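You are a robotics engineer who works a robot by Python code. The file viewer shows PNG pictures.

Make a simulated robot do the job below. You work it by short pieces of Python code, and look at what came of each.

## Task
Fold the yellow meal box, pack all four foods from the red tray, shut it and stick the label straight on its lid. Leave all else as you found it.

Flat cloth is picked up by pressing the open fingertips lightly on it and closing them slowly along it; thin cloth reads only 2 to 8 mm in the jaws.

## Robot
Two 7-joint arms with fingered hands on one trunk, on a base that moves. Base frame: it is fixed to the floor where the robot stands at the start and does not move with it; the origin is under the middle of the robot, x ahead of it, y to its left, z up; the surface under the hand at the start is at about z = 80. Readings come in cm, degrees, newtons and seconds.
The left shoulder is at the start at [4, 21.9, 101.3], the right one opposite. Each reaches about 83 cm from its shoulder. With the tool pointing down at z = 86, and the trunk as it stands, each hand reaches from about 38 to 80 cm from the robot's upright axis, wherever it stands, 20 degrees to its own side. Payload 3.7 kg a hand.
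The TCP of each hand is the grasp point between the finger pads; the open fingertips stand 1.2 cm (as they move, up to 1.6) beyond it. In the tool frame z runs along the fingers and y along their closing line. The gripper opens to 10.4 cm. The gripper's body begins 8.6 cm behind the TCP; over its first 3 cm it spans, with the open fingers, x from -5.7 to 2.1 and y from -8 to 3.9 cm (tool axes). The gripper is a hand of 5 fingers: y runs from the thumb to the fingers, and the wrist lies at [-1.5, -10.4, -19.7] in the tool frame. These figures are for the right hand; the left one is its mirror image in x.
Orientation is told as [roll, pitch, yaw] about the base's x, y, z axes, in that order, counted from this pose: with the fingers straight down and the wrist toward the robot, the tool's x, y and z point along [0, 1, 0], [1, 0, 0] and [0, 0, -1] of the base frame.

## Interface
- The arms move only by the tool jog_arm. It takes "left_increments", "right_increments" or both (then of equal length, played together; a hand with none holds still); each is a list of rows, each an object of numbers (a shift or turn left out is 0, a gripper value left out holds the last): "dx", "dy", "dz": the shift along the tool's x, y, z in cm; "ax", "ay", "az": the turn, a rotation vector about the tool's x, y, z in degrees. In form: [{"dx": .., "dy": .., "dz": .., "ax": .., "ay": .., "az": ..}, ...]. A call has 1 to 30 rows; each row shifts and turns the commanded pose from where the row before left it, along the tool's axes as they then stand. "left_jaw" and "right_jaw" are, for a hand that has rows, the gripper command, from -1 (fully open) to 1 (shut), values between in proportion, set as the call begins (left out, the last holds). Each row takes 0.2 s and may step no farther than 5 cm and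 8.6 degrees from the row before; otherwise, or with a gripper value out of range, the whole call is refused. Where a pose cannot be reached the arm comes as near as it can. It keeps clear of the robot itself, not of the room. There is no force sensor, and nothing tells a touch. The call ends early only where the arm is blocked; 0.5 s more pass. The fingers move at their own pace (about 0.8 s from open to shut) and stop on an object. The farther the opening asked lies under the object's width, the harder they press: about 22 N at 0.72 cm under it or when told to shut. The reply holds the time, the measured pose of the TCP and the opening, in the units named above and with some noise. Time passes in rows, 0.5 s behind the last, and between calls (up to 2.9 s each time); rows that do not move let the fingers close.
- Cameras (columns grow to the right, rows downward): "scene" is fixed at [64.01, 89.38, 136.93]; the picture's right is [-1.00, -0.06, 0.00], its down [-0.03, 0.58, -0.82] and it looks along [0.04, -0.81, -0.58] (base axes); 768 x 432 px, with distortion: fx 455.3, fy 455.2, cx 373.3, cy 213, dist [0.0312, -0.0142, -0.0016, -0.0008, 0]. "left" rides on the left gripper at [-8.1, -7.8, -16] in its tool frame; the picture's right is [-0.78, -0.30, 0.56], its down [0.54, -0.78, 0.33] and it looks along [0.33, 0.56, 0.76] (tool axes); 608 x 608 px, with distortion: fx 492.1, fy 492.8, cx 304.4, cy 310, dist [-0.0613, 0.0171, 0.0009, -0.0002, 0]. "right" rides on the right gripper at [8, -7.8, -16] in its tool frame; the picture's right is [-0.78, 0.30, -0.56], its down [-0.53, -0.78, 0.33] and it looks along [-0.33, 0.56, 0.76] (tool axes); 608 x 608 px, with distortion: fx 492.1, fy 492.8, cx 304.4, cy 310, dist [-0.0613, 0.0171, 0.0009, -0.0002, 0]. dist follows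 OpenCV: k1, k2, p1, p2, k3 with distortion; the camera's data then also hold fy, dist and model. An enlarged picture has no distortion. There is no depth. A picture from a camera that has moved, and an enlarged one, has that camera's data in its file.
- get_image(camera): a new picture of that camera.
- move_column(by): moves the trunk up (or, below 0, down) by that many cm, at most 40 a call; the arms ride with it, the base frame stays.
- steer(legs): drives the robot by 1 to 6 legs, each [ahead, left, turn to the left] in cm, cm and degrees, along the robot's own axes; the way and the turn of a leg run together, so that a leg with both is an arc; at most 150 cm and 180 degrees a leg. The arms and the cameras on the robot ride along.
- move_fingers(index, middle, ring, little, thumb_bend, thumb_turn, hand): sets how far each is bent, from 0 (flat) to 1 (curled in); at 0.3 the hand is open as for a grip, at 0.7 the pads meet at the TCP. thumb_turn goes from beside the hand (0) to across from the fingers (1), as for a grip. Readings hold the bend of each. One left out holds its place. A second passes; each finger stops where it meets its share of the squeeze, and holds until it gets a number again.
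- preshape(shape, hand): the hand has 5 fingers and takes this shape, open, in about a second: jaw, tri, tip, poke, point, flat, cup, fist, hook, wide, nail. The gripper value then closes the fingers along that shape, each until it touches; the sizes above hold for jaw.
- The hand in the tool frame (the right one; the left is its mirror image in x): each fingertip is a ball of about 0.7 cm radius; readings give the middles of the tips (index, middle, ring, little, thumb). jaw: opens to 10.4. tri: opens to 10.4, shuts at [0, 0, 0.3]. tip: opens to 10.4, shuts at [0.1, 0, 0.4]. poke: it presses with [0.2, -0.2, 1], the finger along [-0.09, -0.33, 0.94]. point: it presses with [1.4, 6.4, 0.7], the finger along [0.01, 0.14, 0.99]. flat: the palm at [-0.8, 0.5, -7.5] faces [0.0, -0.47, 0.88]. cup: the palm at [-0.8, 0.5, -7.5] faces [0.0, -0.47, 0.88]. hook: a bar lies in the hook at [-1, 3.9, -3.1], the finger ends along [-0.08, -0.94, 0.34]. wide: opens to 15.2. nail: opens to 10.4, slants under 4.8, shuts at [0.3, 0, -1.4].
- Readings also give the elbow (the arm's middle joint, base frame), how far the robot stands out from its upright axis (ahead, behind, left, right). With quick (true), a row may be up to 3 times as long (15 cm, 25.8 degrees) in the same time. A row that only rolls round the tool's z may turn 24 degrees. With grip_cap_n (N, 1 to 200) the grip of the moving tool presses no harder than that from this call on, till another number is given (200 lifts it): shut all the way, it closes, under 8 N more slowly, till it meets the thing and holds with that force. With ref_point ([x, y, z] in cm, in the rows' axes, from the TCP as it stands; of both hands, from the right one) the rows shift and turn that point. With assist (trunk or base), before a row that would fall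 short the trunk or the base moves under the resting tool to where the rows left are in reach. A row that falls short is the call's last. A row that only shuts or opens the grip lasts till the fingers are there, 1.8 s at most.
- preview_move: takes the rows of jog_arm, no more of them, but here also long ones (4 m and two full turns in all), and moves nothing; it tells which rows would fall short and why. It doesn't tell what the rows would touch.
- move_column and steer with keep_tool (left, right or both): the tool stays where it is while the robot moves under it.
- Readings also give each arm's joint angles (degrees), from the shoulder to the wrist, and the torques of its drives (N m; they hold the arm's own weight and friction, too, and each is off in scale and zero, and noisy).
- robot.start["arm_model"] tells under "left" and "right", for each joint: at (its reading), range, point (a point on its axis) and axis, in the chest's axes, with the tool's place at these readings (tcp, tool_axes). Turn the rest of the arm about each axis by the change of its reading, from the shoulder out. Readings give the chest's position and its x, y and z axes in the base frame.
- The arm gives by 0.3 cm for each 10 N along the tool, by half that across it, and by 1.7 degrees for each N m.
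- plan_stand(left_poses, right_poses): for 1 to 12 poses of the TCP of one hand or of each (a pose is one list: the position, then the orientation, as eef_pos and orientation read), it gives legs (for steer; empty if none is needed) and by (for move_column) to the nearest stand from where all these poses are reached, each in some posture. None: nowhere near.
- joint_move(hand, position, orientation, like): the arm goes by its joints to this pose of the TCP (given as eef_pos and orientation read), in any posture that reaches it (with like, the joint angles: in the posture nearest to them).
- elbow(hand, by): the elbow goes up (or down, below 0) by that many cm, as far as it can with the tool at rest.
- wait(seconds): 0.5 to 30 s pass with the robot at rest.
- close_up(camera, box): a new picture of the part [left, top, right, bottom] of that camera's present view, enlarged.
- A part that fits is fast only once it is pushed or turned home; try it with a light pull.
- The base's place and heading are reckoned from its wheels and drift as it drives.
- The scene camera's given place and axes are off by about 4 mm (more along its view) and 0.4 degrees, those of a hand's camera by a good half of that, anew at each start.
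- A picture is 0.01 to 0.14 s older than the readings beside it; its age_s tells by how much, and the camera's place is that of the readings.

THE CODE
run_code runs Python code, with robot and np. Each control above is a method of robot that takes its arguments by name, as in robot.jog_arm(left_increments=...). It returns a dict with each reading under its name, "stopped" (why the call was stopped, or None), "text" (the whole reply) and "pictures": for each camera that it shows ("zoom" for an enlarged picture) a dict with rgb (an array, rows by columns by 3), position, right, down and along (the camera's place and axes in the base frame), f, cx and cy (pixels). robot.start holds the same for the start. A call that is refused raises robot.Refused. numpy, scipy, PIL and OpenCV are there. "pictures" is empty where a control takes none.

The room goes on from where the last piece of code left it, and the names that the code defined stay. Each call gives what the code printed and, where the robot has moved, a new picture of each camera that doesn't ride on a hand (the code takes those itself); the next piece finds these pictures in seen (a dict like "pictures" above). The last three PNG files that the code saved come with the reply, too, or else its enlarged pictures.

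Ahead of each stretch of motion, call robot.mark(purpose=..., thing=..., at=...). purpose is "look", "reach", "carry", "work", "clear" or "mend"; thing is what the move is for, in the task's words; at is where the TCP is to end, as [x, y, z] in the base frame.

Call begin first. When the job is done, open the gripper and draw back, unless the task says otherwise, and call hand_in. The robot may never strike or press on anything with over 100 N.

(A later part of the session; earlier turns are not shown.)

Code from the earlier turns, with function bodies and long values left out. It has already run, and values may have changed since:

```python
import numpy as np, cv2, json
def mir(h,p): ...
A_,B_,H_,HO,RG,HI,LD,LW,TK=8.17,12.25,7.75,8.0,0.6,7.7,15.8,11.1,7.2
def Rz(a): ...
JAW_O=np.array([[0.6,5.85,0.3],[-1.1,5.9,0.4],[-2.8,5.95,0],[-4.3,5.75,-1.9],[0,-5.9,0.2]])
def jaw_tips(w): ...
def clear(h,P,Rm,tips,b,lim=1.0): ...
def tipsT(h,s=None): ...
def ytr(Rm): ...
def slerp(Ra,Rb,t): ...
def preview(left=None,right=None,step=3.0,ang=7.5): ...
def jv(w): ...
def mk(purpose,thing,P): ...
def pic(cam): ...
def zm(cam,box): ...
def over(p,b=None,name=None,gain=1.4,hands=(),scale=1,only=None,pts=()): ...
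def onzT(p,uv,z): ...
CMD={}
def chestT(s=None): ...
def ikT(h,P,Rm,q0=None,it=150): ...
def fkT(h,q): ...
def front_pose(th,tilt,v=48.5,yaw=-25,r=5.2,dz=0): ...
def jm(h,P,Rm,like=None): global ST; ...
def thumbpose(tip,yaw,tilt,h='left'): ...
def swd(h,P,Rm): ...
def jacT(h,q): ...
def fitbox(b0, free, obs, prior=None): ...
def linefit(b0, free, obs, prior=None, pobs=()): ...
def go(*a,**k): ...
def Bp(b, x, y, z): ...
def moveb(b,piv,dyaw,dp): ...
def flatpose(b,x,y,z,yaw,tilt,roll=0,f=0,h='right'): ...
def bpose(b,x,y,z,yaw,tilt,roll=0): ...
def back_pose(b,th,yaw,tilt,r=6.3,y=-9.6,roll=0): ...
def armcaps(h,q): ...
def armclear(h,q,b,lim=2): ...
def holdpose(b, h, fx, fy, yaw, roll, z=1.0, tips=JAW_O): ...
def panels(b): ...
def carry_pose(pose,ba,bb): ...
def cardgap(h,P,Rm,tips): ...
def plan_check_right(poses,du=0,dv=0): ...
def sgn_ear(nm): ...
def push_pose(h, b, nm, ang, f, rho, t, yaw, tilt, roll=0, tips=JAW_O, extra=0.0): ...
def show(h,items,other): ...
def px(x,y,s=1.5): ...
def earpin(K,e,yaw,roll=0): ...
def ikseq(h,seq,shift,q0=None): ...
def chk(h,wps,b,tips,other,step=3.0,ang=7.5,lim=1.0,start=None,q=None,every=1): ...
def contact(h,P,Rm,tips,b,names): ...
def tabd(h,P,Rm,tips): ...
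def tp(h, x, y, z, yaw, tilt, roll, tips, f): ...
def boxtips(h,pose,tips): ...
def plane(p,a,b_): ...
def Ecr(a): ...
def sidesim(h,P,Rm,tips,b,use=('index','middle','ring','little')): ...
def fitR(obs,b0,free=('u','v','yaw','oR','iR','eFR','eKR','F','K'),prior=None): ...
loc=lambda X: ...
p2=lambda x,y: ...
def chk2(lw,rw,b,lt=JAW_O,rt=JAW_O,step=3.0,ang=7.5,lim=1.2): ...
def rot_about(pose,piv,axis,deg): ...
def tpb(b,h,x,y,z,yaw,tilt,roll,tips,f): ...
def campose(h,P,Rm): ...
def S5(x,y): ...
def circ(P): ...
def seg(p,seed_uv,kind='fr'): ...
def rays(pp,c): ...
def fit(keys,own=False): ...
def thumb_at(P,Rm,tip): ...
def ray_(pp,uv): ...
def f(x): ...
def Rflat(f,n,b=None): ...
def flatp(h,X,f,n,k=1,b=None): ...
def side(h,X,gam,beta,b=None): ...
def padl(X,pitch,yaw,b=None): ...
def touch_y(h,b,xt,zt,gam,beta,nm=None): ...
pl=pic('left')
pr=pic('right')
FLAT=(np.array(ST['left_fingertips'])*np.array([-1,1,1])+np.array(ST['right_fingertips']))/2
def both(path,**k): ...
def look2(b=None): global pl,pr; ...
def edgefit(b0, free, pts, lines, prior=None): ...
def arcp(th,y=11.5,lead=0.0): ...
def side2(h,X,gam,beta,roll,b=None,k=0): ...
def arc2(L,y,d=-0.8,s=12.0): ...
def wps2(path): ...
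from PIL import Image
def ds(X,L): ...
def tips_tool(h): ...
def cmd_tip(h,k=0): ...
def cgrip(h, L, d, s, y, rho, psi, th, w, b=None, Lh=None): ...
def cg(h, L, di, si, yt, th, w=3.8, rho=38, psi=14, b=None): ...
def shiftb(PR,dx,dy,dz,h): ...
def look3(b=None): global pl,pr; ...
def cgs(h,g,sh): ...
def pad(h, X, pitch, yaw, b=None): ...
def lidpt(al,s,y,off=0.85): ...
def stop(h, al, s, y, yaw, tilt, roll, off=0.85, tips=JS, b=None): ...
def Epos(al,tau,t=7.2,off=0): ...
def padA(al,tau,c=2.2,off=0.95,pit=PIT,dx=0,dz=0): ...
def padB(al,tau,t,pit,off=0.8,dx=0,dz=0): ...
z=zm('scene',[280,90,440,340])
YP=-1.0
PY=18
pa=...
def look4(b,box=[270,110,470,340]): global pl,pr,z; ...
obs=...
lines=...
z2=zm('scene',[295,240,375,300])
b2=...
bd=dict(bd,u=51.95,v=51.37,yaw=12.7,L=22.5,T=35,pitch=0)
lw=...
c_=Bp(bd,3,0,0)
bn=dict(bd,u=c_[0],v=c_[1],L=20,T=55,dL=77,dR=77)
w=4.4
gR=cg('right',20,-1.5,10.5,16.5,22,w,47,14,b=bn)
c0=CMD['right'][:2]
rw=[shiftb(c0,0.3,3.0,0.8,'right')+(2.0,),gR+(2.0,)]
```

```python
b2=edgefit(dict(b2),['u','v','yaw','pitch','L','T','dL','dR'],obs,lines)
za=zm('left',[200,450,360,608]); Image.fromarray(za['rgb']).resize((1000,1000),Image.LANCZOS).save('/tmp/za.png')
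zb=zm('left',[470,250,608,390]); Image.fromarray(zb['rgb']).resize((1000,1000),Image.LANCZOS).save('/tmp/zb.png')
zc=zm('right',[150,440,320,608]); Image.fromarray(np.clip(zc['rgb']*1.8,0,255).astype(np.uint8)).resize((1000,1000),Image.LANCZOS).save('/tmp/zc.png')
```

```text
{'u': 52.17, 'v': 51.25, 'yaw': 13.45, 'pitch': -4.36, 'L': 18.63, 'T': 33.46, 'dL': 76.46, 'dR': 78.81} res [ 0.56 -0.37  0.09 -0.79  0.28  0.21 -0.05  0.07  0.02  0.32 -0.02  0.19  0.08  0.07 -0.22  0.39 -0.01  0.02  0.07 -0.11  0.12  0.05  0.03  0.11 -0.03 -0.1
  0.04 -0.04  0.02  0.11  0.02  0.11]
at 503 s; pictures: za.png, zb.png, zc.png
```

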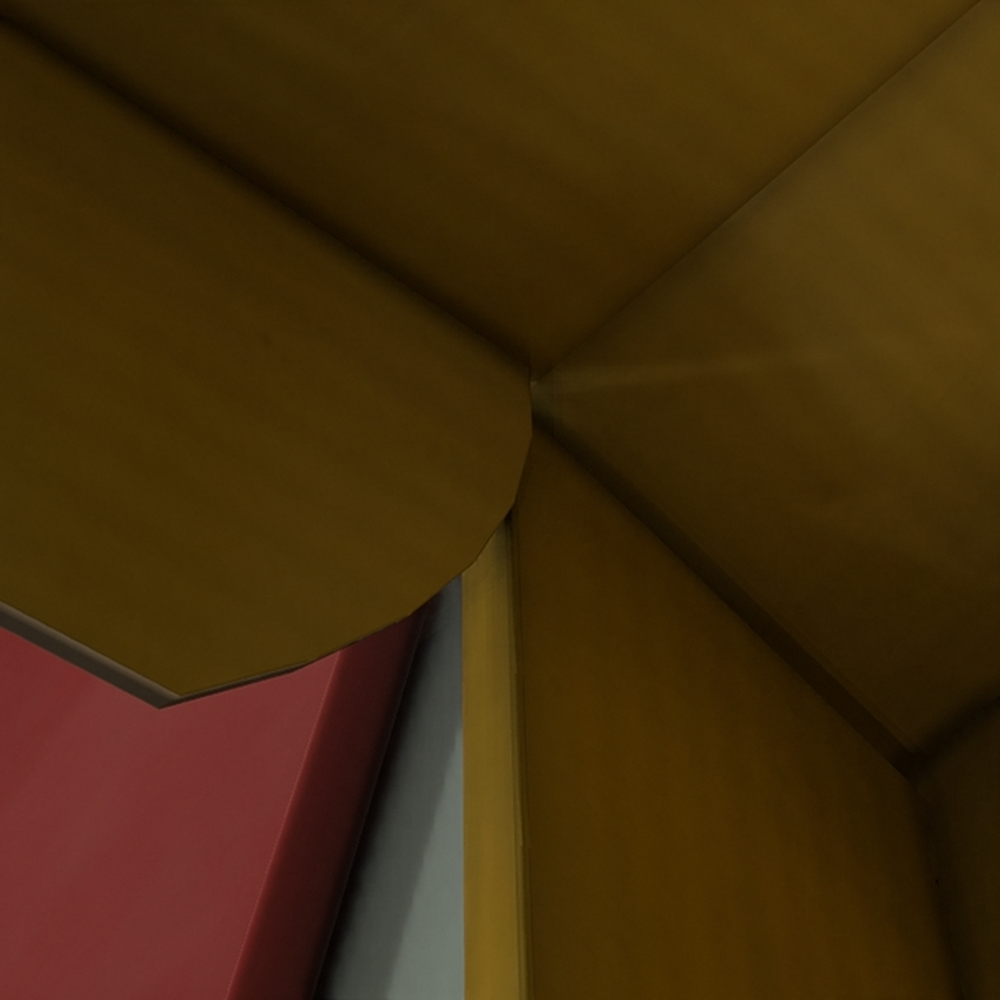

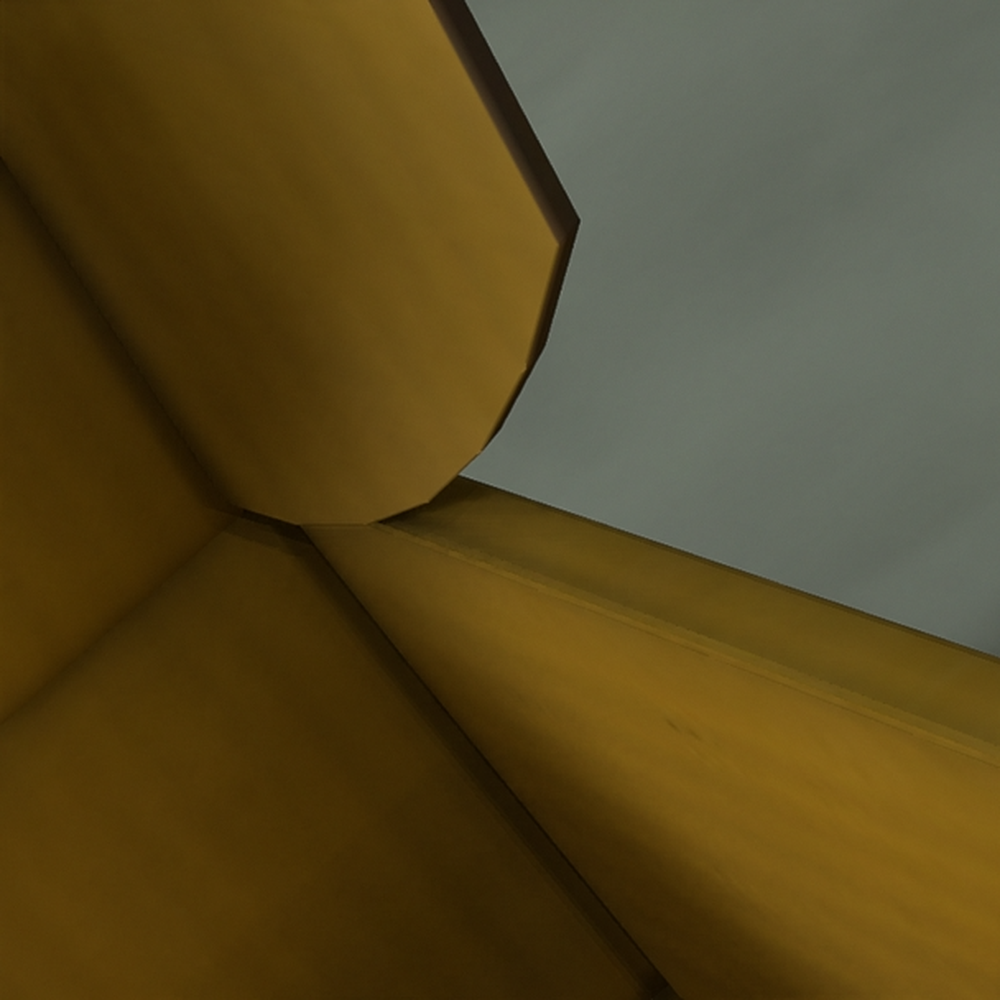

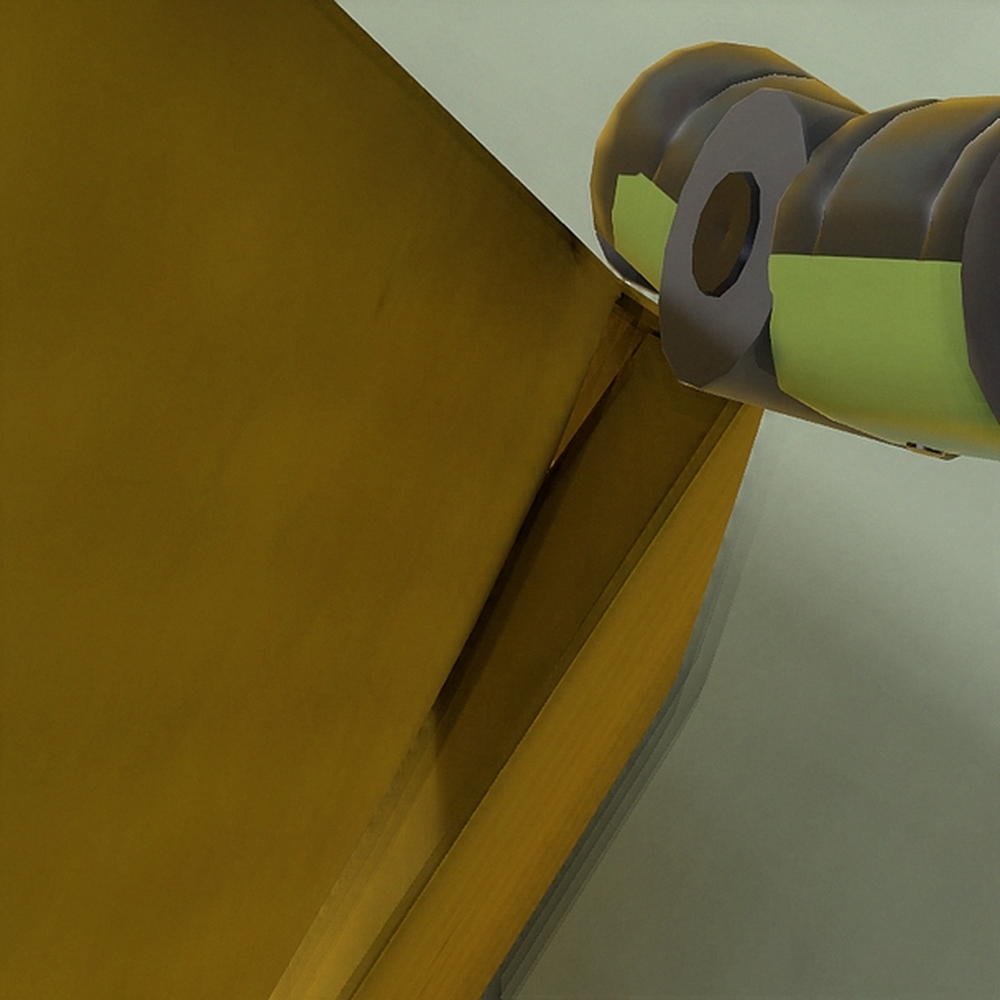

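```python
def locb(b,X): return Rz(b['yaw']).T@(np.array(X)-Bp(b,0,0,0))
def cg(h,L,di,si,yt,th,w=3.8,rho=38,psi=14,b=None):
    b=b or bd
    P,Rm=cgrip(h,L,4,11,yt,rho,psi,th,w,b); D=ds(locb(b,P+Rm@mir(h,jaw_tips(w)[0])),L)
    return cgrip(h,L,4+di-D[0],11+si-D[1],yt,rho,psi,th,w,b)
print(locb(bd,tipsT('left')[1]),loc(tipsT('left')[1]))
gR=cg('right',20,-1.5,10.5,16.8,22,w,47,14,b=bn)
rw=[shiftb(c0,0.3,3.0,0.8,'right')+(2.0,),gR+(2.0,)]
for h in ('left','right'):
    for L,th in ((20,22),(35,10),(50,0)):
        P,Rm=cg(h,L,-0.85,10.5,10.9,th,w,47,14,b=bn); print(h,L,swd(h,P,Rm),clear(h,P,Rm,jaw_tips(w),dict(bn,L=L,dL=98,dR=98),1.5))
mk('work','tuck of the yellow meal box',lw[-1][0])
go(left=lw,right=rw)
look4(dict(bn,L=21,T=100))
```

```text
[-4.06 -0.99 27.85] [-4.06 -0.99 27.85]
left 20 44.7 {'L': ('index_tip', 0.0), 'T': ('index_p', 0.7), 'dL': ('thumb_tip', -0.5)}
left 35 42.8 {'L': ('index_tip', 0.0), 'T': ('index_p', 1.3), 'dL': ('thumb_tip', -0.4)}
left 50 41.8 {'L': ('index_tip', 0.1), 'dL': ('thumb_tip', -0.4)}
right 20 54.4 {'L': ('index_tip', 0.0), 'T': ('index_p', 0.7), 'dR': ('thumb_tip', -0.5)}
right 35 52.3 {'L': ('index_tip', 0.0), 'T': ('index_p', 1.3), 'dR': ('thumb_tip', -0.4)}
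right 50 51.1 {'L': ('index_tip', 0.1), 'dR': ('thumb_tip', -0.4)}
t 504.4 stopped None
left P [43.76 50.15 94.01] ytr [-5.3 25.9 -0.7] err [-0.07 -0.01  0.25] [ 0.2 -0.8 -0.1] w 0.0 q [ 28  17 -35 130  -4 -89  35] tau [8.44, 1.02, 2.74, 3.28, -0.66, 0.41, 0.1]
   tips [[51.1, 48.44, 100.43], [52.47, 50.42, 100.33], [51.7, 52.73, 100.19], [49.47, 55.21, 100.7], [46.44, 46.0, 100.71]] bend [0.0, 0.0, 0.01, 0.0, 0.32, 0.0]
right P [62.39 36.91 96.2 ] ytr [55.4 46.1 25.3] err [-0.12 -0.16 -0.17] [-0.2 -0.3 -0. ] w 4.43 q [ 78  29 -92  55   4  32 102] tau [13.24, 0.84, 5.84, -0.16, 0.38, -0.27, -0.13]
   tips [[63.88, 38.65, 98.09], [65.14, 37.89, 97.34], [66.41, 36.78, 96.97], [67.43, 35.13, 97.15], [60.46, 35.94, 94.06]] bend [0.53, 0.53, 0.53, 0.53, 0.53, 1.0]
left [[-1.5, -2.7, 20.4], [0.3, -1.0, 20.3], [0.0, 1.4, 20.1], [-1.6, 4.3, 20.6], [-6.6, -4.0, 20.7]]
right [[8.8, -15.0, 18.0], [9.9, -16.0, 17.3], [10.9, -17.4, 16.9], [11.5, -19.2, 17.1], [4.9, -16.9, 14.0]]
at 504 s; pictures: scene, l.png, r.png, z.png
```

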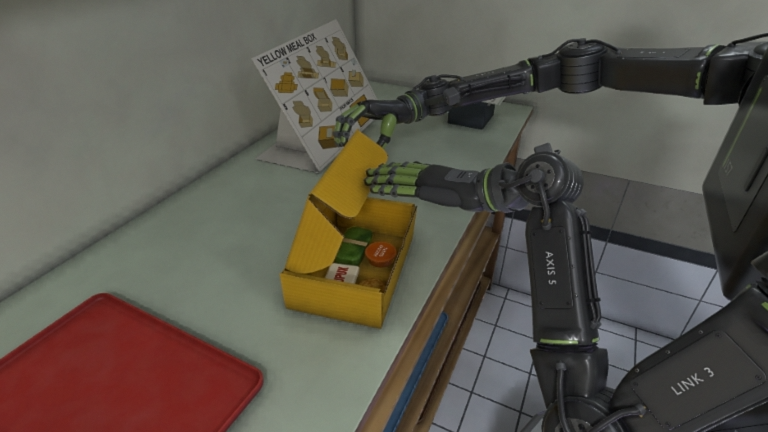

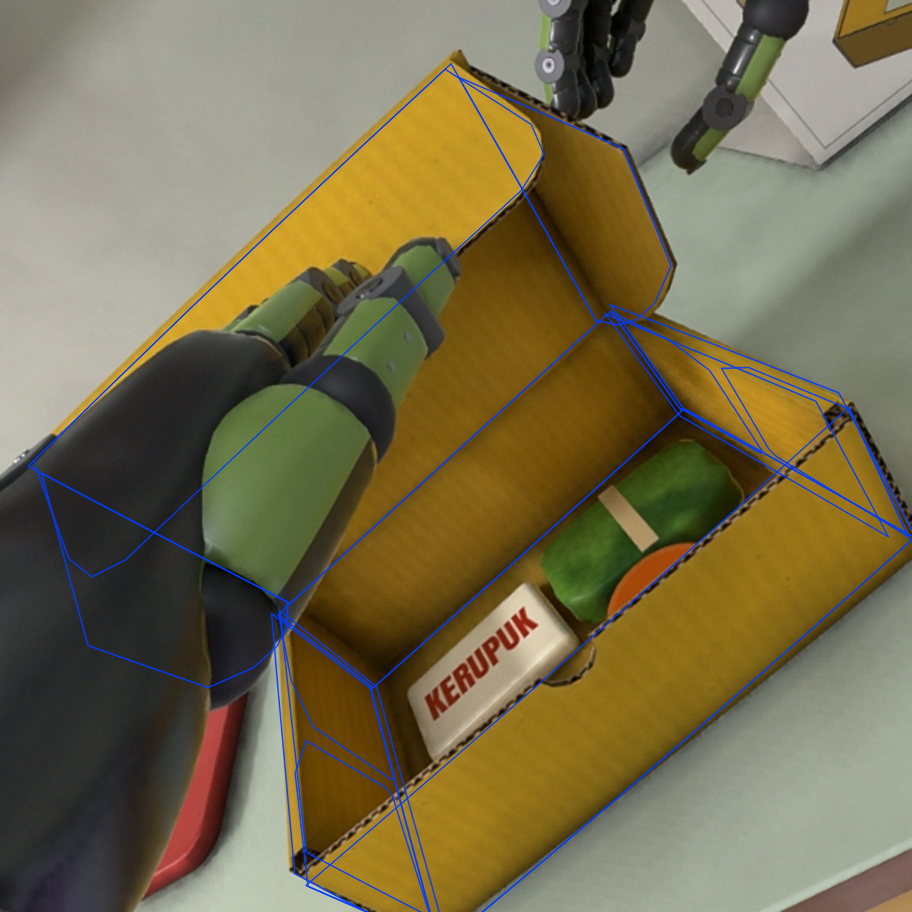

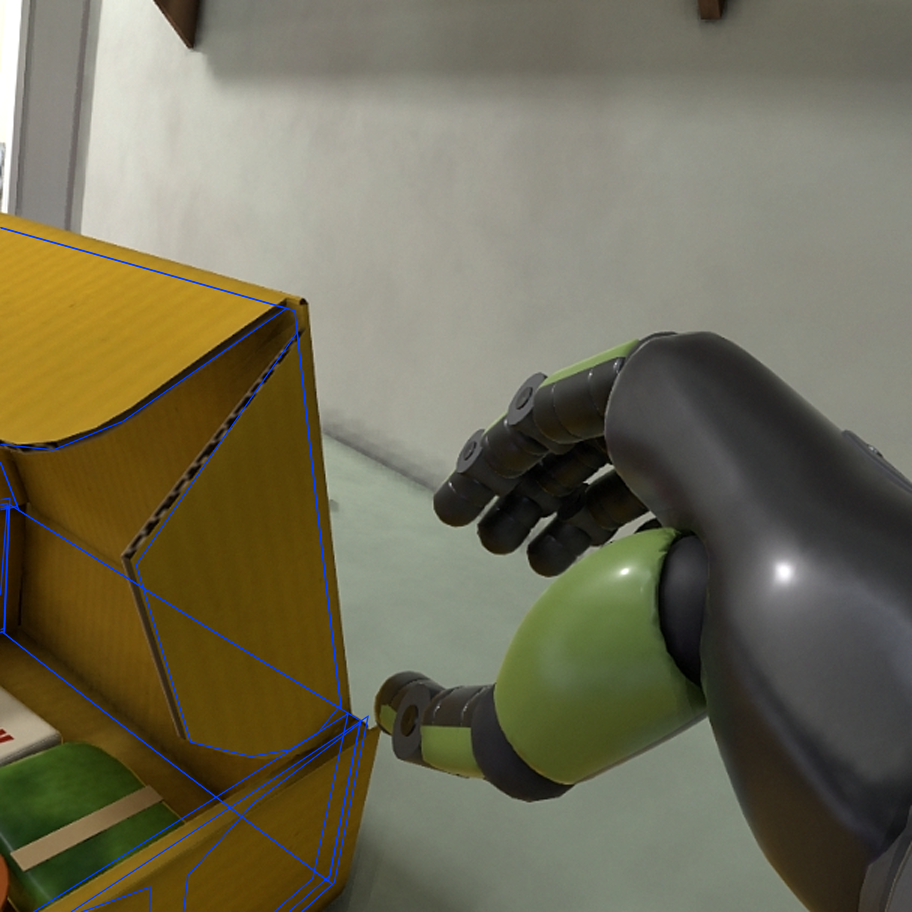

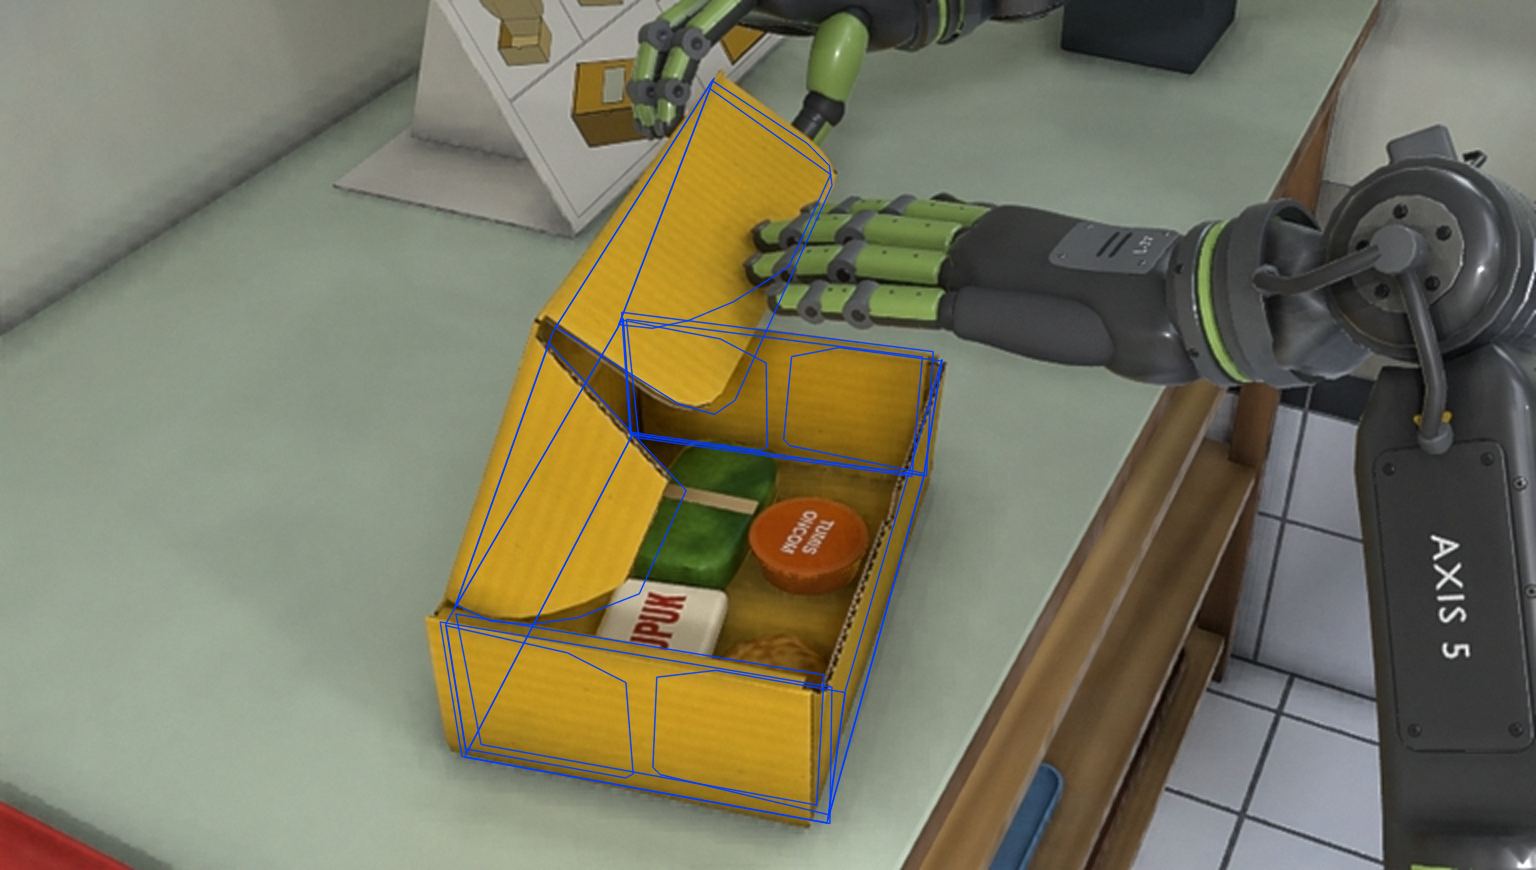

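```python
obs=[(z,'K',H_,12.05,px(427,619,2)),(z,'K',0,12.05,px(451,751,2)),(z,'F',H_,-12.05,px(826,687,2)),(z,'oL',0,8.3,px(811,826,2)),(z,'F',H_,12.05,px(944,364,2)),(z,'L',LD,11.1,px(540,320,2)),(z,'dL',7,-12.8,px(667,481,2)),
     (pl,'L',LD,-11.1,px(458,53)),(pl,'dR',7,12.8,px(626,147)),(pl,'dR',7,6.9,px(676,263)),(pl,'F',H_,12.05,px(849,406)),(pl,'F',H_,-12.05,px(296,872)),
     (pr,'L',LD,-11.1,px(303,302)),(pr,'dR',7,12.8,px(125,558)),(pr,'dR',7,6.9,px(182,737))]
bd=fitbox(dict(bn,L=21,T=100),['u','v','yaw','L','dL','dR'],obs)
bd['T']=55
gL=cg('left',20,-1.5,10.5,17.0,22,w,47,14)
s0=loc(CMD['left'][0]+CMD['left'][1]@mir('left',FLAT[1])); print(s0)
def viaF(X,Rm): return Bp(bd,*X)-Rm@mir('left',FLAT[1]),Rm
R1=pad('left',(0,0,0),-3,26)[1]
lw=[viaF((-5.0,0.0,21.3),slerp(CMD['left'][1],R1,0.5))+(1.8,),viaF((-6.8,4,21.0),R1),viaF((-6.0,12,21.3),slerp(R1,gL[1],0.3)),viaF((-1.5,17.5,22),slerp(R1,gL[1],0.65)),gL]
chk('left',lw,bd,FLAT,None,lim=2.5)
for tt in (JAW_O,FLAT): print(clear('left',*gL,tt,bd,5))
r=preview(left=lw)
```

```text
{'u': 55.15, 'v': 51.97, 'yaw': 10.46, 'L': 20.48, 'dL': 78.93, 'dR': 77.46} res cm [0.35 0.39 0.16 0.11 0.11 0.26 0.01 0.22 0.1  0.12 0.25 0.12 0.22 0.09 0.17]
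[-2.72 -0.99 19.9 ]
0 [-12.7  -1.1  14.5] [-8 25 -1] 28.2 [ 27  20 -32 133   2 -89  34] 0.0 {'T': ('little_m', 2.5)} {} 
1 [-14.1   0.1  15.1] [-11  25  -1] 26.5 [ 26  24 -30 136   8 -88  34] 0.0 {} {} 
2 [-15.5   2.7  14.9] [-14  25  -1] 24.9 [ 22  32 -24 140  16 -83  33] 0.0 {} {} 
3 [-16.2   5.5  14.8] [-16  26  -3] 24.3 [ 16  39 -17 141  25 -74  32] 0.0 {} {} 
4 [-16.4   8.4  14.7] [-18  28  -6] 25.0 [  7  46  -8 139  33 -62  31] 0.0 {} {} 
5 [-16.5  11.3  14.6] [-19  30  -9] 26.4 [ -2  52   1 137  43 -50  28] 0.0 {} {} 
6 [-14.8  13.8  14.6] [-22  33 -13] 29.7 [ -6  56   5 129  54 -38  21] 0.0 {} {} 
7 [-13.1  16.2  14.7] [-24  37 -17] 33.4 [ -8  62   5 121  72 -27  10] 0.0 {} {} 
8 [-10.6  16.9  15. ] [-26  39 -19] 36.5 [  0  63  -3 114  84 -23  -1] 0.0 {} {} 
9 [-7.7 16.9 15.3] [-28  40 -21] 39.3 [  9  59  -8 107  91 -26  -8] 0.0 {} {} 
10 [-4.7 16.9 15.7] [-29  42 -22] 42.2 [ 17  53 -10 100  95 -31 -15] 0.0 {} {} 
11 [-1.8 16.9 16. ] [-31  44 -24] 45.2 [ 23  48 -11  92  98 -35 -21] 0.0 {} {} 
12 [ 1.1 16.9 16.3] [-32  46 -26] 48.1 [ 29  42 -10  84 100 -39 -27] 0.0 {} {} 
{'L': ('index_tip', 4.6), 'dL': ('thumb_tip', 4.5)}
{'L': ('thumb_tip', 4.6), 'T': ('thumb_tip', 4.8), 'dL': ('thumb_tip', 4.7)}
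rows 13 every row is in reach
left fingertips at the last pose, as now bent (base frame): [[83.9, 38.8, 104.7], [86.2, 39.0, 104.0], [87.2, 40.8, 102.6], [87.3, 43.9, 101.4], [78.8, 40.6, 104.8]]
at 504 s; pictures: scene
```

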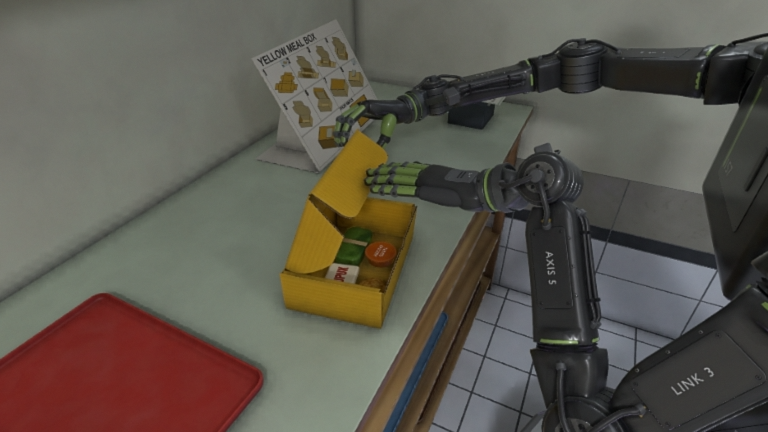

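```python
R2=pad('left',(0,0,0),8,24)[1]
lw=[pad('left',(-3.6,-1,22.2),0,18)+(1.8,),pad('left',(-3.6,-0.3,25.3),5,20)+(2.2,),viaF((-2.5,4,27.6),R2),viaF((0.5,13,27.6),slerp(R2,gL[1],0.35)),viaF((5,17.5,26.3),slerp(R2,gL[1],0.72)),gL]
chk('left',lw,dict(bd,T=50),FLAT,None,lim=2.5)
r=preview(left=lw)
```

```text
0 [-11.8  -1.6  15.3] [-7 28  0] 28.7 [ 28  19 -34 132  -1 -88  34] 0.0 {'T': ('middle_tip', 1.9)} {} 
1 [-11.5  -0.8  17.2] [-9 32  1] 27.8 [ 29  21 -33 134   0 -85  33] 0.0 {'T': ('middle_tip', -0.3)} {} 
2 [-11.1   1.1  18.5] [-11  34   2] 27.2 [ 28  26 -30 135   4 -81  32] 0.0 {'T': ('index_tip', 0.1)} {} 
3 [-10.7   3.8  19.5] [-12  36   3] 27.0 [ 27  32 -25 135  11 -75  31] 0.0 {'T': ('index_tip', 0.7)} {} 
4 [-10.2   6.5  19.8] [-14  37   1] 27.5 [ 24  38 -19 134  19 -68  30] 0.0 {'T': ('index_tip', 1.1)} {} 
5 [-9.8  9.3 19.8] [-16  37  -2] 28.7 [ 20  44 -13 132  29 -59  30] 0.0 {'T': ('index_m', 1.2)} {} 
6 [-9.4 12.1 19.7] [-18  38  -6] 30.5 [ 16  50  -7 128  39 -49  27] 0.0 {'T': ('index_m', 1.6)} {} 
7 [-8.2 14.6 19.4] [-21  39 -10] 33.6 [ 13  55  -5 121  52 -39  21] 0.0 {} {} 
8 [-6.5 16.8 18.8] [-24  41 -15] 37.7 [ 15  60  -9 111  73 -28   8] 0.0 {} {} 
9 [-4.3 17.6 18.1] [-27  43 -20] 41.4 [ 20  58 -13 102  91 -28  -8] 0.0 {} {} 
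10 [-1.6 17.3 17.2] [-30  44 -23] 44.7 [ 25  50 -13  93  97 -32 -19] 0.0 {} {} 
11 [ 1.1 16.9 16.3] [-32  46 -26] 48.1 [ 29  43 -12  84 102 -38 -27] 0.0 {} {} 
rows 12 every row is in reach
left fingertips at the last pose, as now bent (base frame): [[83.9, 38.8, 104.7], [86.2, 39.0, 104.0], [87.2, 40.8, 102.6], [87.3, 43.9, 101.4], [78.8, 40.6, 104.8]]
at 504 s; pictures: scene
```

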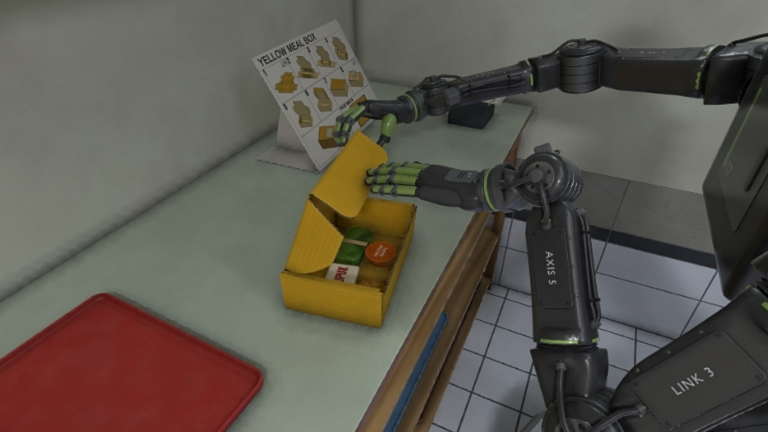

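```python
lw=[pad('left',(-3.6,-1,22.2),0,18)+(1.8,),pad('left',(-3.5,-0.8,26.3),5,20)+(2.2,),viaF((-2.5,4,28.8),R2),viaF((0.5,13,28.6),slerp(R2,gL[1],0.35)),viaF((5,17.5,26.8),slerp(R2,gL[1],0.72)),gL]
mk('mend','lid and dust flaps of the yellow meal box',gL[0])
go(left=lw)
ST=robot.preshape(shape='jaw',hand='left')
look4(bd)
```

```text
t 507.7 stopped None
left P [56.29 69.11 96.5 ] ytr [-32.4  46.2 -25.9] err [0.03 0.19 0.13] [-0.2  0.  -0. ] w 0.0 q [ 28  39  -6  85  95 -43 -25] tau [11.4, 7.64, 4.67, 5.68, 0.4, 0.83, 0.08]
   tips [[61.8, 68.88, 104.71], [64.03, 70.08, 104.26], [64.19, 72.18, 102.85], [62.98, 74.92, 101.44], [56.55, 68.49, 104.8]] bend [0.0, 0.0, 0.0, 0.0, 0.32, 0.0]
right P [62.32 37.07 96.28] ytr [55.4 46.1 25.4] err [-0.2  -0.01 -0.09] [-0.1 -0.2 -0. ] w 4.43 q [ 78  29 -92  55   4  32 102] tau [13.51, 0.54, 5.98, -0.52, 0.39, -0.01, -0.06]
   tips [[63.81, 38.8, 98.17], [65.07, 38.04, 97.42], [66.34, 36.93, 97.05], [67.35, 35.28, 97.22], [60.38, 36.09, 94.14]] bend [0.53, 0.53, 0.53, 0.53, 0.53, 1.0]
left [[8.3, 14.6, 20.5], [9.7, 15.5, 19.9], [10.5, 17.0, 19.5], [10.6, 19.7, 19.6], [0.0, 16.9, 13.3]]
right [[6.1, -14.5, 18.0], [7.2, -15.4, 17.3], [8.2, -16.8, 16.9], [8.9, -18.6, 17.1], [2.2, -16.5, 14.0]]
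at 509 s; pictures: scene, l.png, r.png, z.png
```

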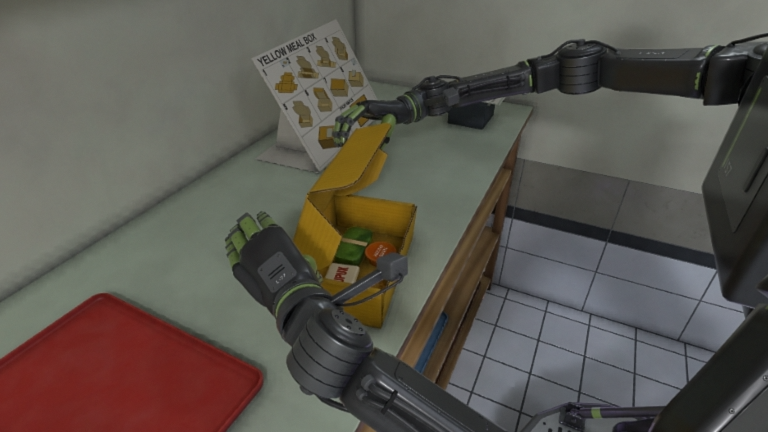

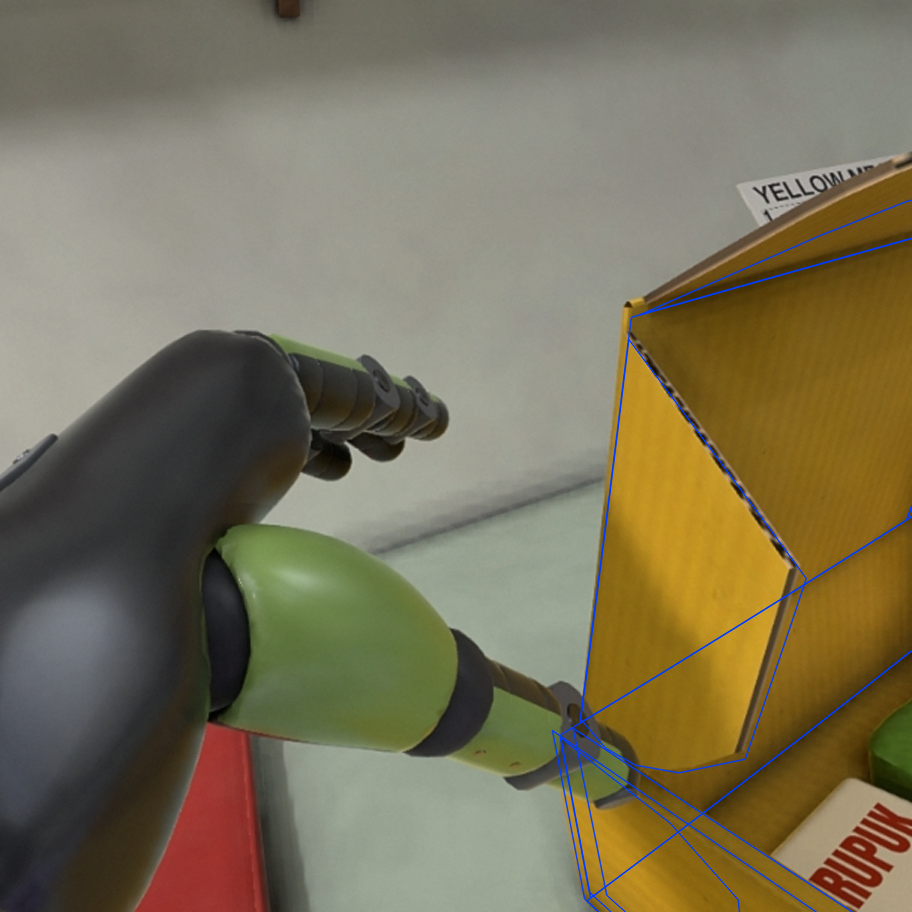

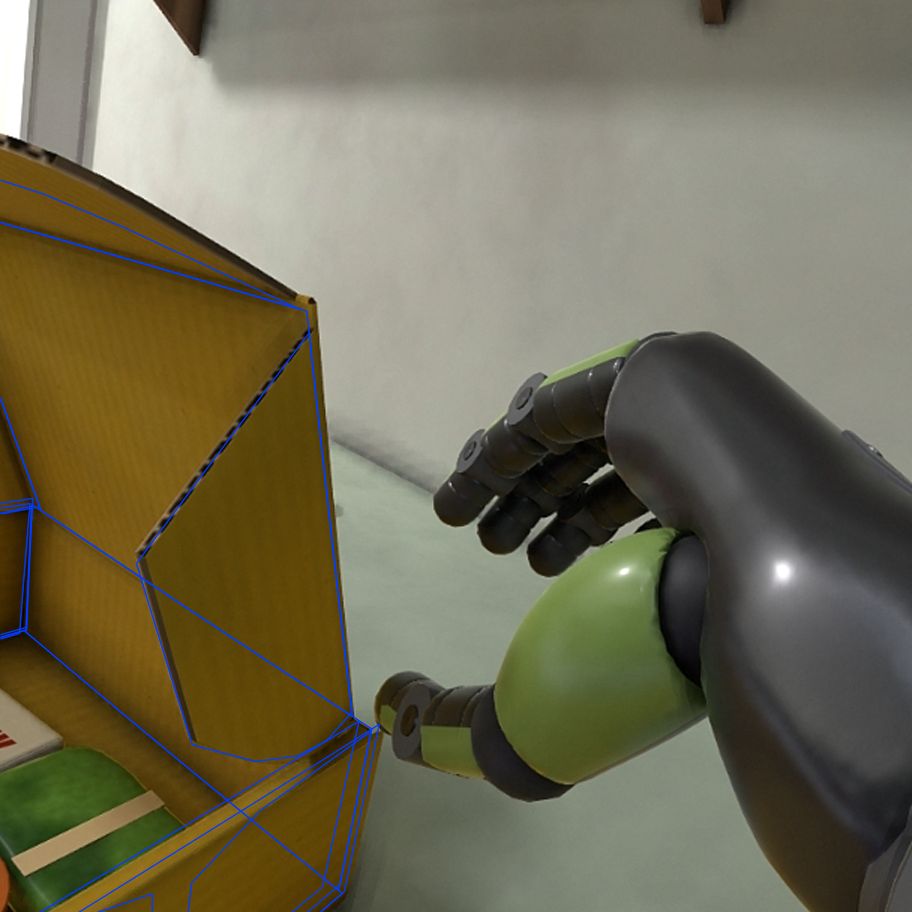

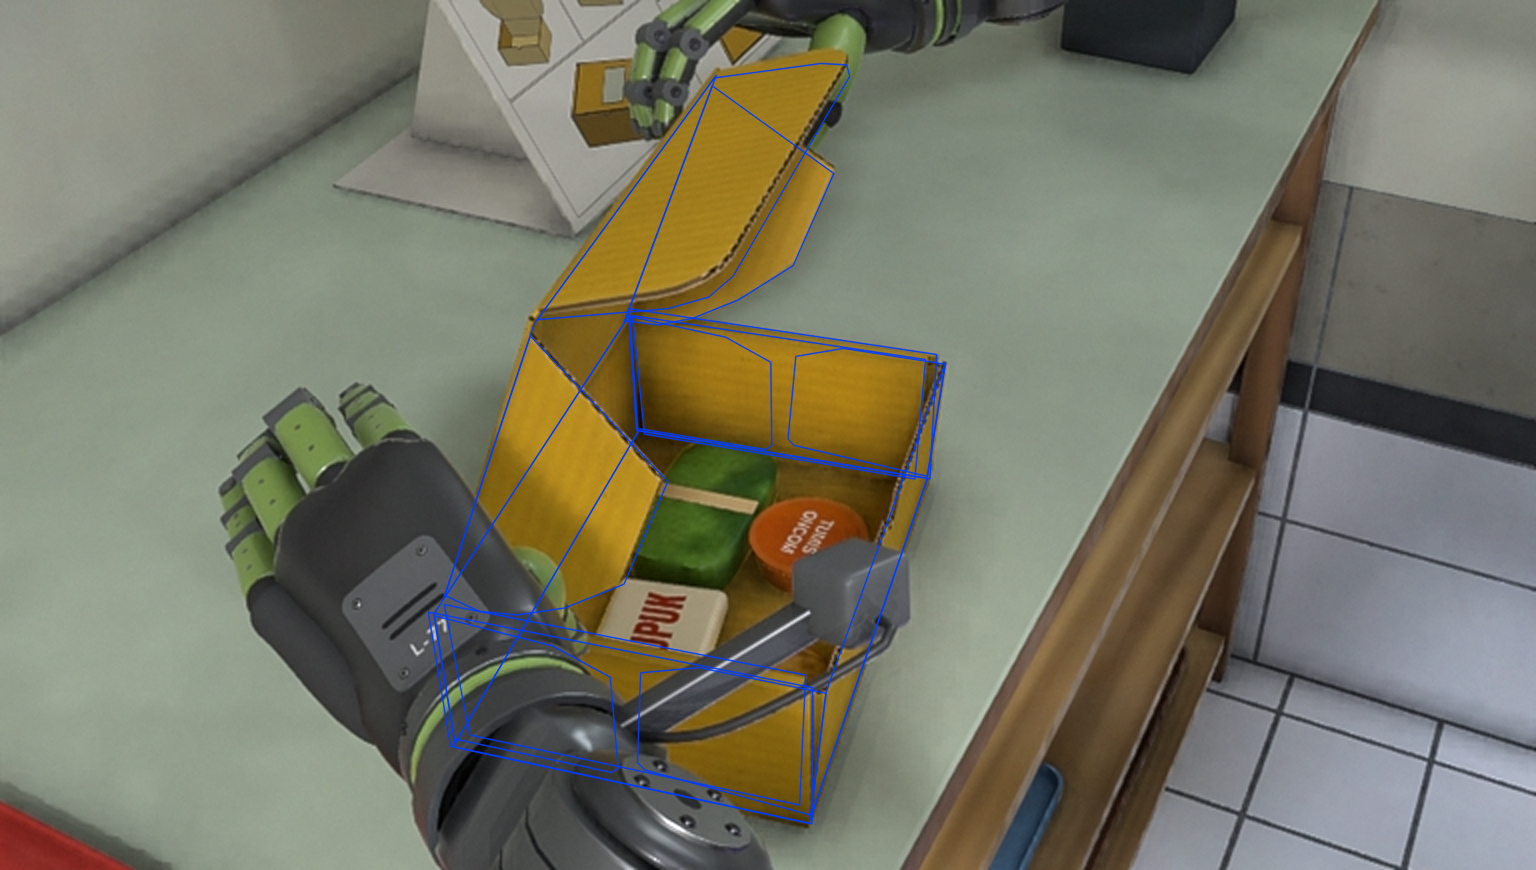

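```python
bd['T']=50; L0=bd['L']; RHO=47; PSI=14
G=[(L0,-1.7,11.4,14.0,21),(L0,-1.4,11.4,10.85,20)]
lw=[cg('left',*g,w,RHO,PSI)+(1.4,) for g in G]; rw=[cg('right',*g,w,RHO,PSI)+(1.4,) for g in G]
print([ds(loc(lw[-1][0]+lw[-1][1]@mir('left',t)),L0).round(1).tolist() for t in jaw_tips(w)],clear('left',*lw[-1][:2],jaw_tips(w),dict(bd,dL=100),1.5))
r=preview(left=lw,right=rw)
mk('work','dust flaps of the yellow meal box',lw[-1][0])
go(left=lw,right=rw,lj=jv(w))
look3(dict(bd,dL=102,dR=102))
```

```text
[[-1.4, 11.4, 9.0], [-2.1, 10.3, 10.1], [-2.8, 9.6, 11.4], [-3.4, 9.7, 13.5], [3.7, 9.2, 10.8]] {'L': ('index_tip', 0.6), 'T': ('index_p', 0.9), 'dL': ('thumb_tip', -0.5)}
rows 5 every row is in reach
left fingertips at the last pose, as now bent (base frame): [[80.5, 32.5, 101.0], [81.8, 33.2, 100.3], [83.1, 34.4, 99.8], [83.6, 36.8, 99.8], [72.7, 37.1, 93.7]]
right fingertips at the last pose, as now bent (base frame): [[74.5, 16.1, 98.9], [75.2, 14.8, 98.1], [75.8, 13.3, 97.7], [76.1, 11.3, 97.9], [70.1, 15.2, 95.0]]
t 510.2 stopped None
left P [56.88 62.88 97.24] ytr [-31.7  45.2 -26.7] err [0.05 0.11 0.03] [-0.2 -0.2  0.2] w 3.89 q [ 31  36 -13  91  82 -38 -10] tau [13.19, 4.86, 4.72, 6.47, 0.6, 0.97, 0.2]
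   tips [[58.43, 61.97, 98.77], [59.48, 63.24, 98.2], [60.45, 64.57, 97.96], [60.7, 66.56, 98.05], [55.37, 63.08, 95.83]] bend [0.59, 0.56, 0.53, 0.53, 0.56, 1.0]
right P [60.53 42.4  96.93] ytr [52.6 44.4 26.5] err [-0.05 -0.07 -0.28] [-0.4  0.1  0.1] w 4.47 q [ 80  28 -93  67   4  17 104] tau [12.8, -0.88, 6.78, 0.79, 0.14, 0.1, -0.09]
   tips [[62.14, 44.1, 98.75], [63.35, 43.29, 97.97], [64.56, 42.13, 97.58], [65.53, 40.44, 97.74], [58.58, 41.48, 94.79]] bend [0.53, 0.53, 0.53, 0.53, 0.52, 1.0]
left [[-0.9, 11.3, 9.2], [-1.9, 10.3, 10.3], [-2.9, 9.7, 11.4], [-3.5, 9.5, 13.3], [2.8, 9.5, 10.9]]
right [[-1.2, 11.1, -9.0], [-2.0, 10.0, -10.0], [-2.7, 9.3, -11.4], [-3.4, 9.2, -13.2], [3.9, 8.8, -10.9]]
at 510 s; pictures: scene, l.png, r.png
```

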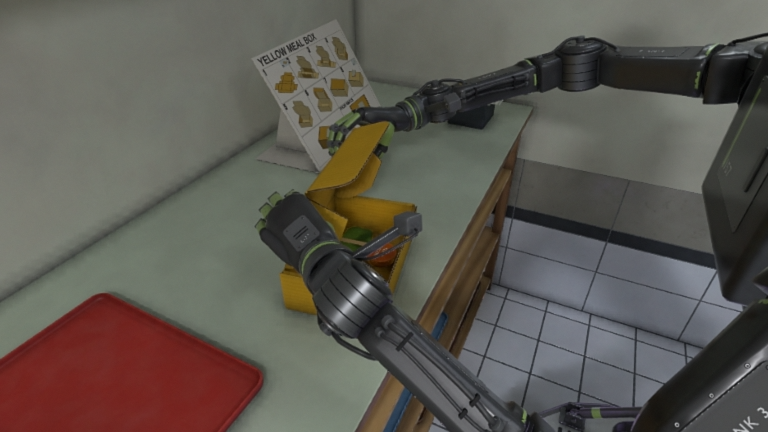

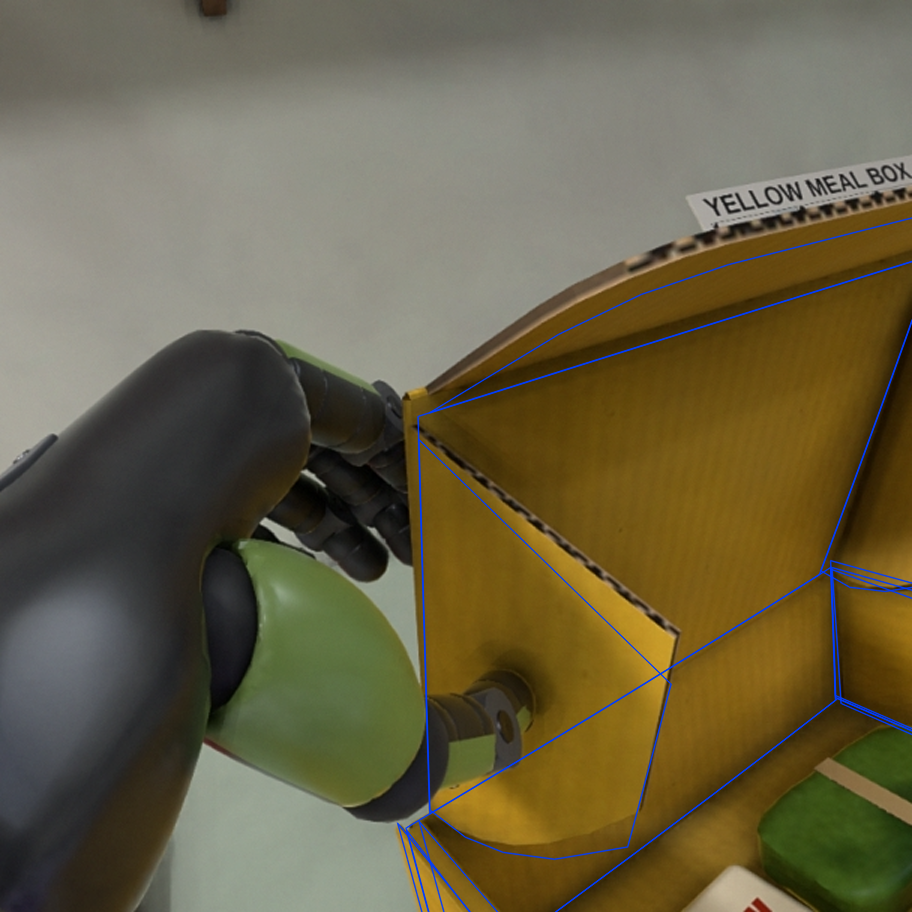

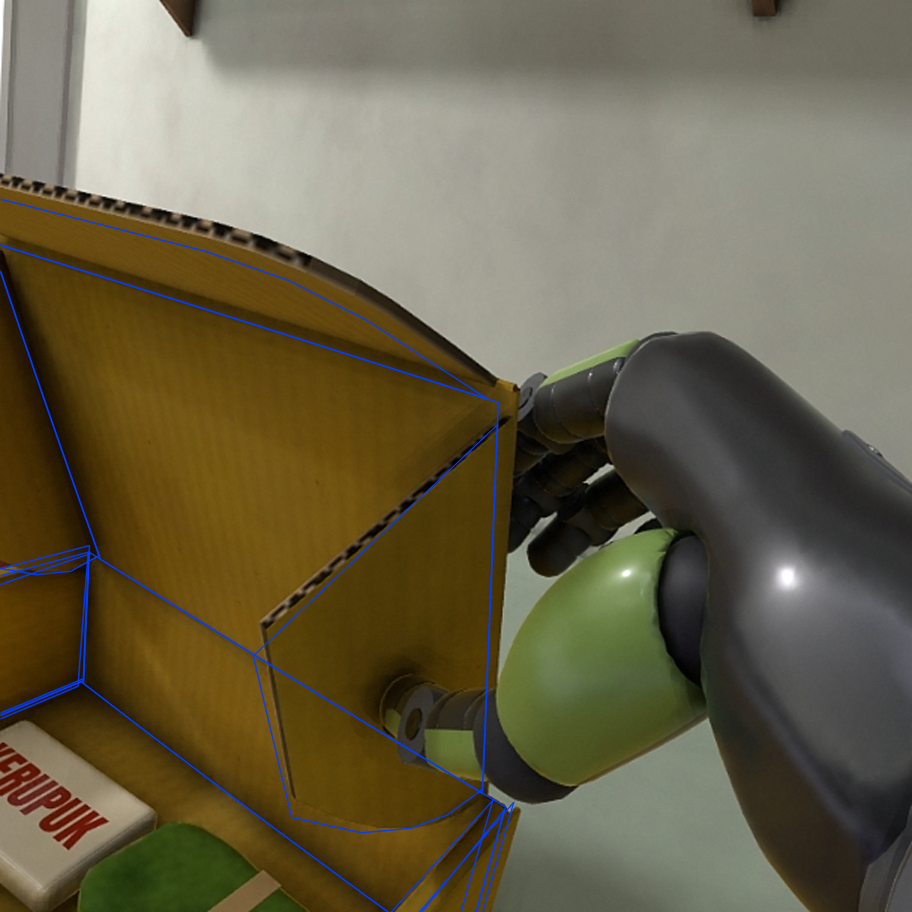

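```python
WW={'left':4.8,'right':4.4}
def bshift(b,dx,dy,dyaw):
    c=Bp(b,dx,dy,0); return dict(b,u=c[0],v=c[1],yaw=b['yaw']+dyaw)
def sw1(h,L,s,th,sh):
    d=(WW[h]+1.44)*np.cos(np.radians(14))*np.cos(np.radians(th))-0.8
    return cgrip(h,L,d,s,11.0,RHO,14,th,WW[h],bshift(bd,*sh))+(1.3,)
SH=(-0.6,-4.6,-6); bn=bshift(bd,*SH)
def seq(h):
    return [sw1(h,29,9.2,14,(0,0,0)),sw1(h,37,9.25,8,(-0.1,-1.0,-1.3)),sw1(h,44,9.3,2,(-0.4,-3.2,-4.2)),sw1(h,49,9.4,-2,SH),
            cg(h,52,-0.85,9.5,12.0,-7,WW[h],RHO-3,23,b=bn)+(1.2,),cg(h,55,-0.85,9.7,12.7,-12,WW[h],RHO-6,29,b=bn)+(1.2,)]
lw,rw=seq('left'),seq('right')
for h,ww in (('left',lw),('right',rw)):
    for p_,L in zip(ww[3:],(49,52,55)):
        print(h,swd(h,*p_[:2]),[ds(locb(bn,p_[0]+p_[1]@mir(h,t)),L).round(1).tolist() for t in jaw_tips(WW[h])[[0,1,4]]],clear(h,*p_[:2],jaw_tips(WW[h]),dict(bn,L=L,dL=88,dR=88),1.6))
r=preview(left=lw,right=rw)
```

```text
left 45.6 [[-0.7, 9.6, 9.0], [-0.9, 8.3, 10.1], [5.3, 9.4, 11.0]] {'L': ('index_tip', -0.1), 'dL': ('thumb_m', -0.6), 'oL': ('thumb_tip', 1.5), 'iL': ('thumb_tip', 1.2)}
left 45.9 [[-0.8, 9.5, 9.1], [-1.2, 8.2, 10.2], [4.7, 9.8, 12.0]] {'L': ('index_tip', 0.0), 'dL': ('thumb_tip', -0.1), 'oL': ('thumb_tip', 1.3), 'iL': ('thumb_tip', 1.3)}
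left 45.7 [[-0.8, 9.7, 9.2], [-1.2, 8.4, 10.3], [4.3, 10.5, 12.7]] {'L': ('index_tip', 0.1), 'dL': ('thumb_tip', 0.6), 'oL': ('thumb_tip', 1.4)}
right 48.3 [[-0.7, 9.6, -9.1], [-0.9, 8.3, -10.2], [4.9, 9.4, -11.0]] {'L': ('index_tip', -0.1), 'dR': ('thumb_tip', -0.6), 'iR': ('thumb_tip', 1.5)}
right 48.6 [[-0.8, 9.5, -9.3], [-1.2, 8.2, -10.3], [4.3, 9.8, -12.0]] {'L': ('index_tip', 0.0), 'dR': ('thumb_tip', -0.1), 'oR': ('thumb_tip', 1.5), 'iR': ('thumb_tip', 1.5)}
right 48.5 [[-0.8, 9.7, -9.4], [-1.2, 8.4, -10.5], [4.0, 10.4, -12.7]] {'L': ('index_tip', 0.0), 'dR': ('middle_tip', 0.6)}
rows 10 every row is in reach
left fingertips at the last pose, as now bent (base frame): [[72.8, 30.8, 93.7], [74.4, 31.3, 93.5], [76.0, 31.8, 93.6], [77.3, 33.1, 94.3], [71.5, 34.0, 91.2]]
right fingertips at the last pose, as now bent (base frame): [[67.1, 12.6, 94.0], [67.9, 11.1, 93.6], [68.6, 9.6, 93.6], [68.9, 7.8, 94.3], [62.9, 10.4, 90.4]]
at 510 s; pictures: scene
```

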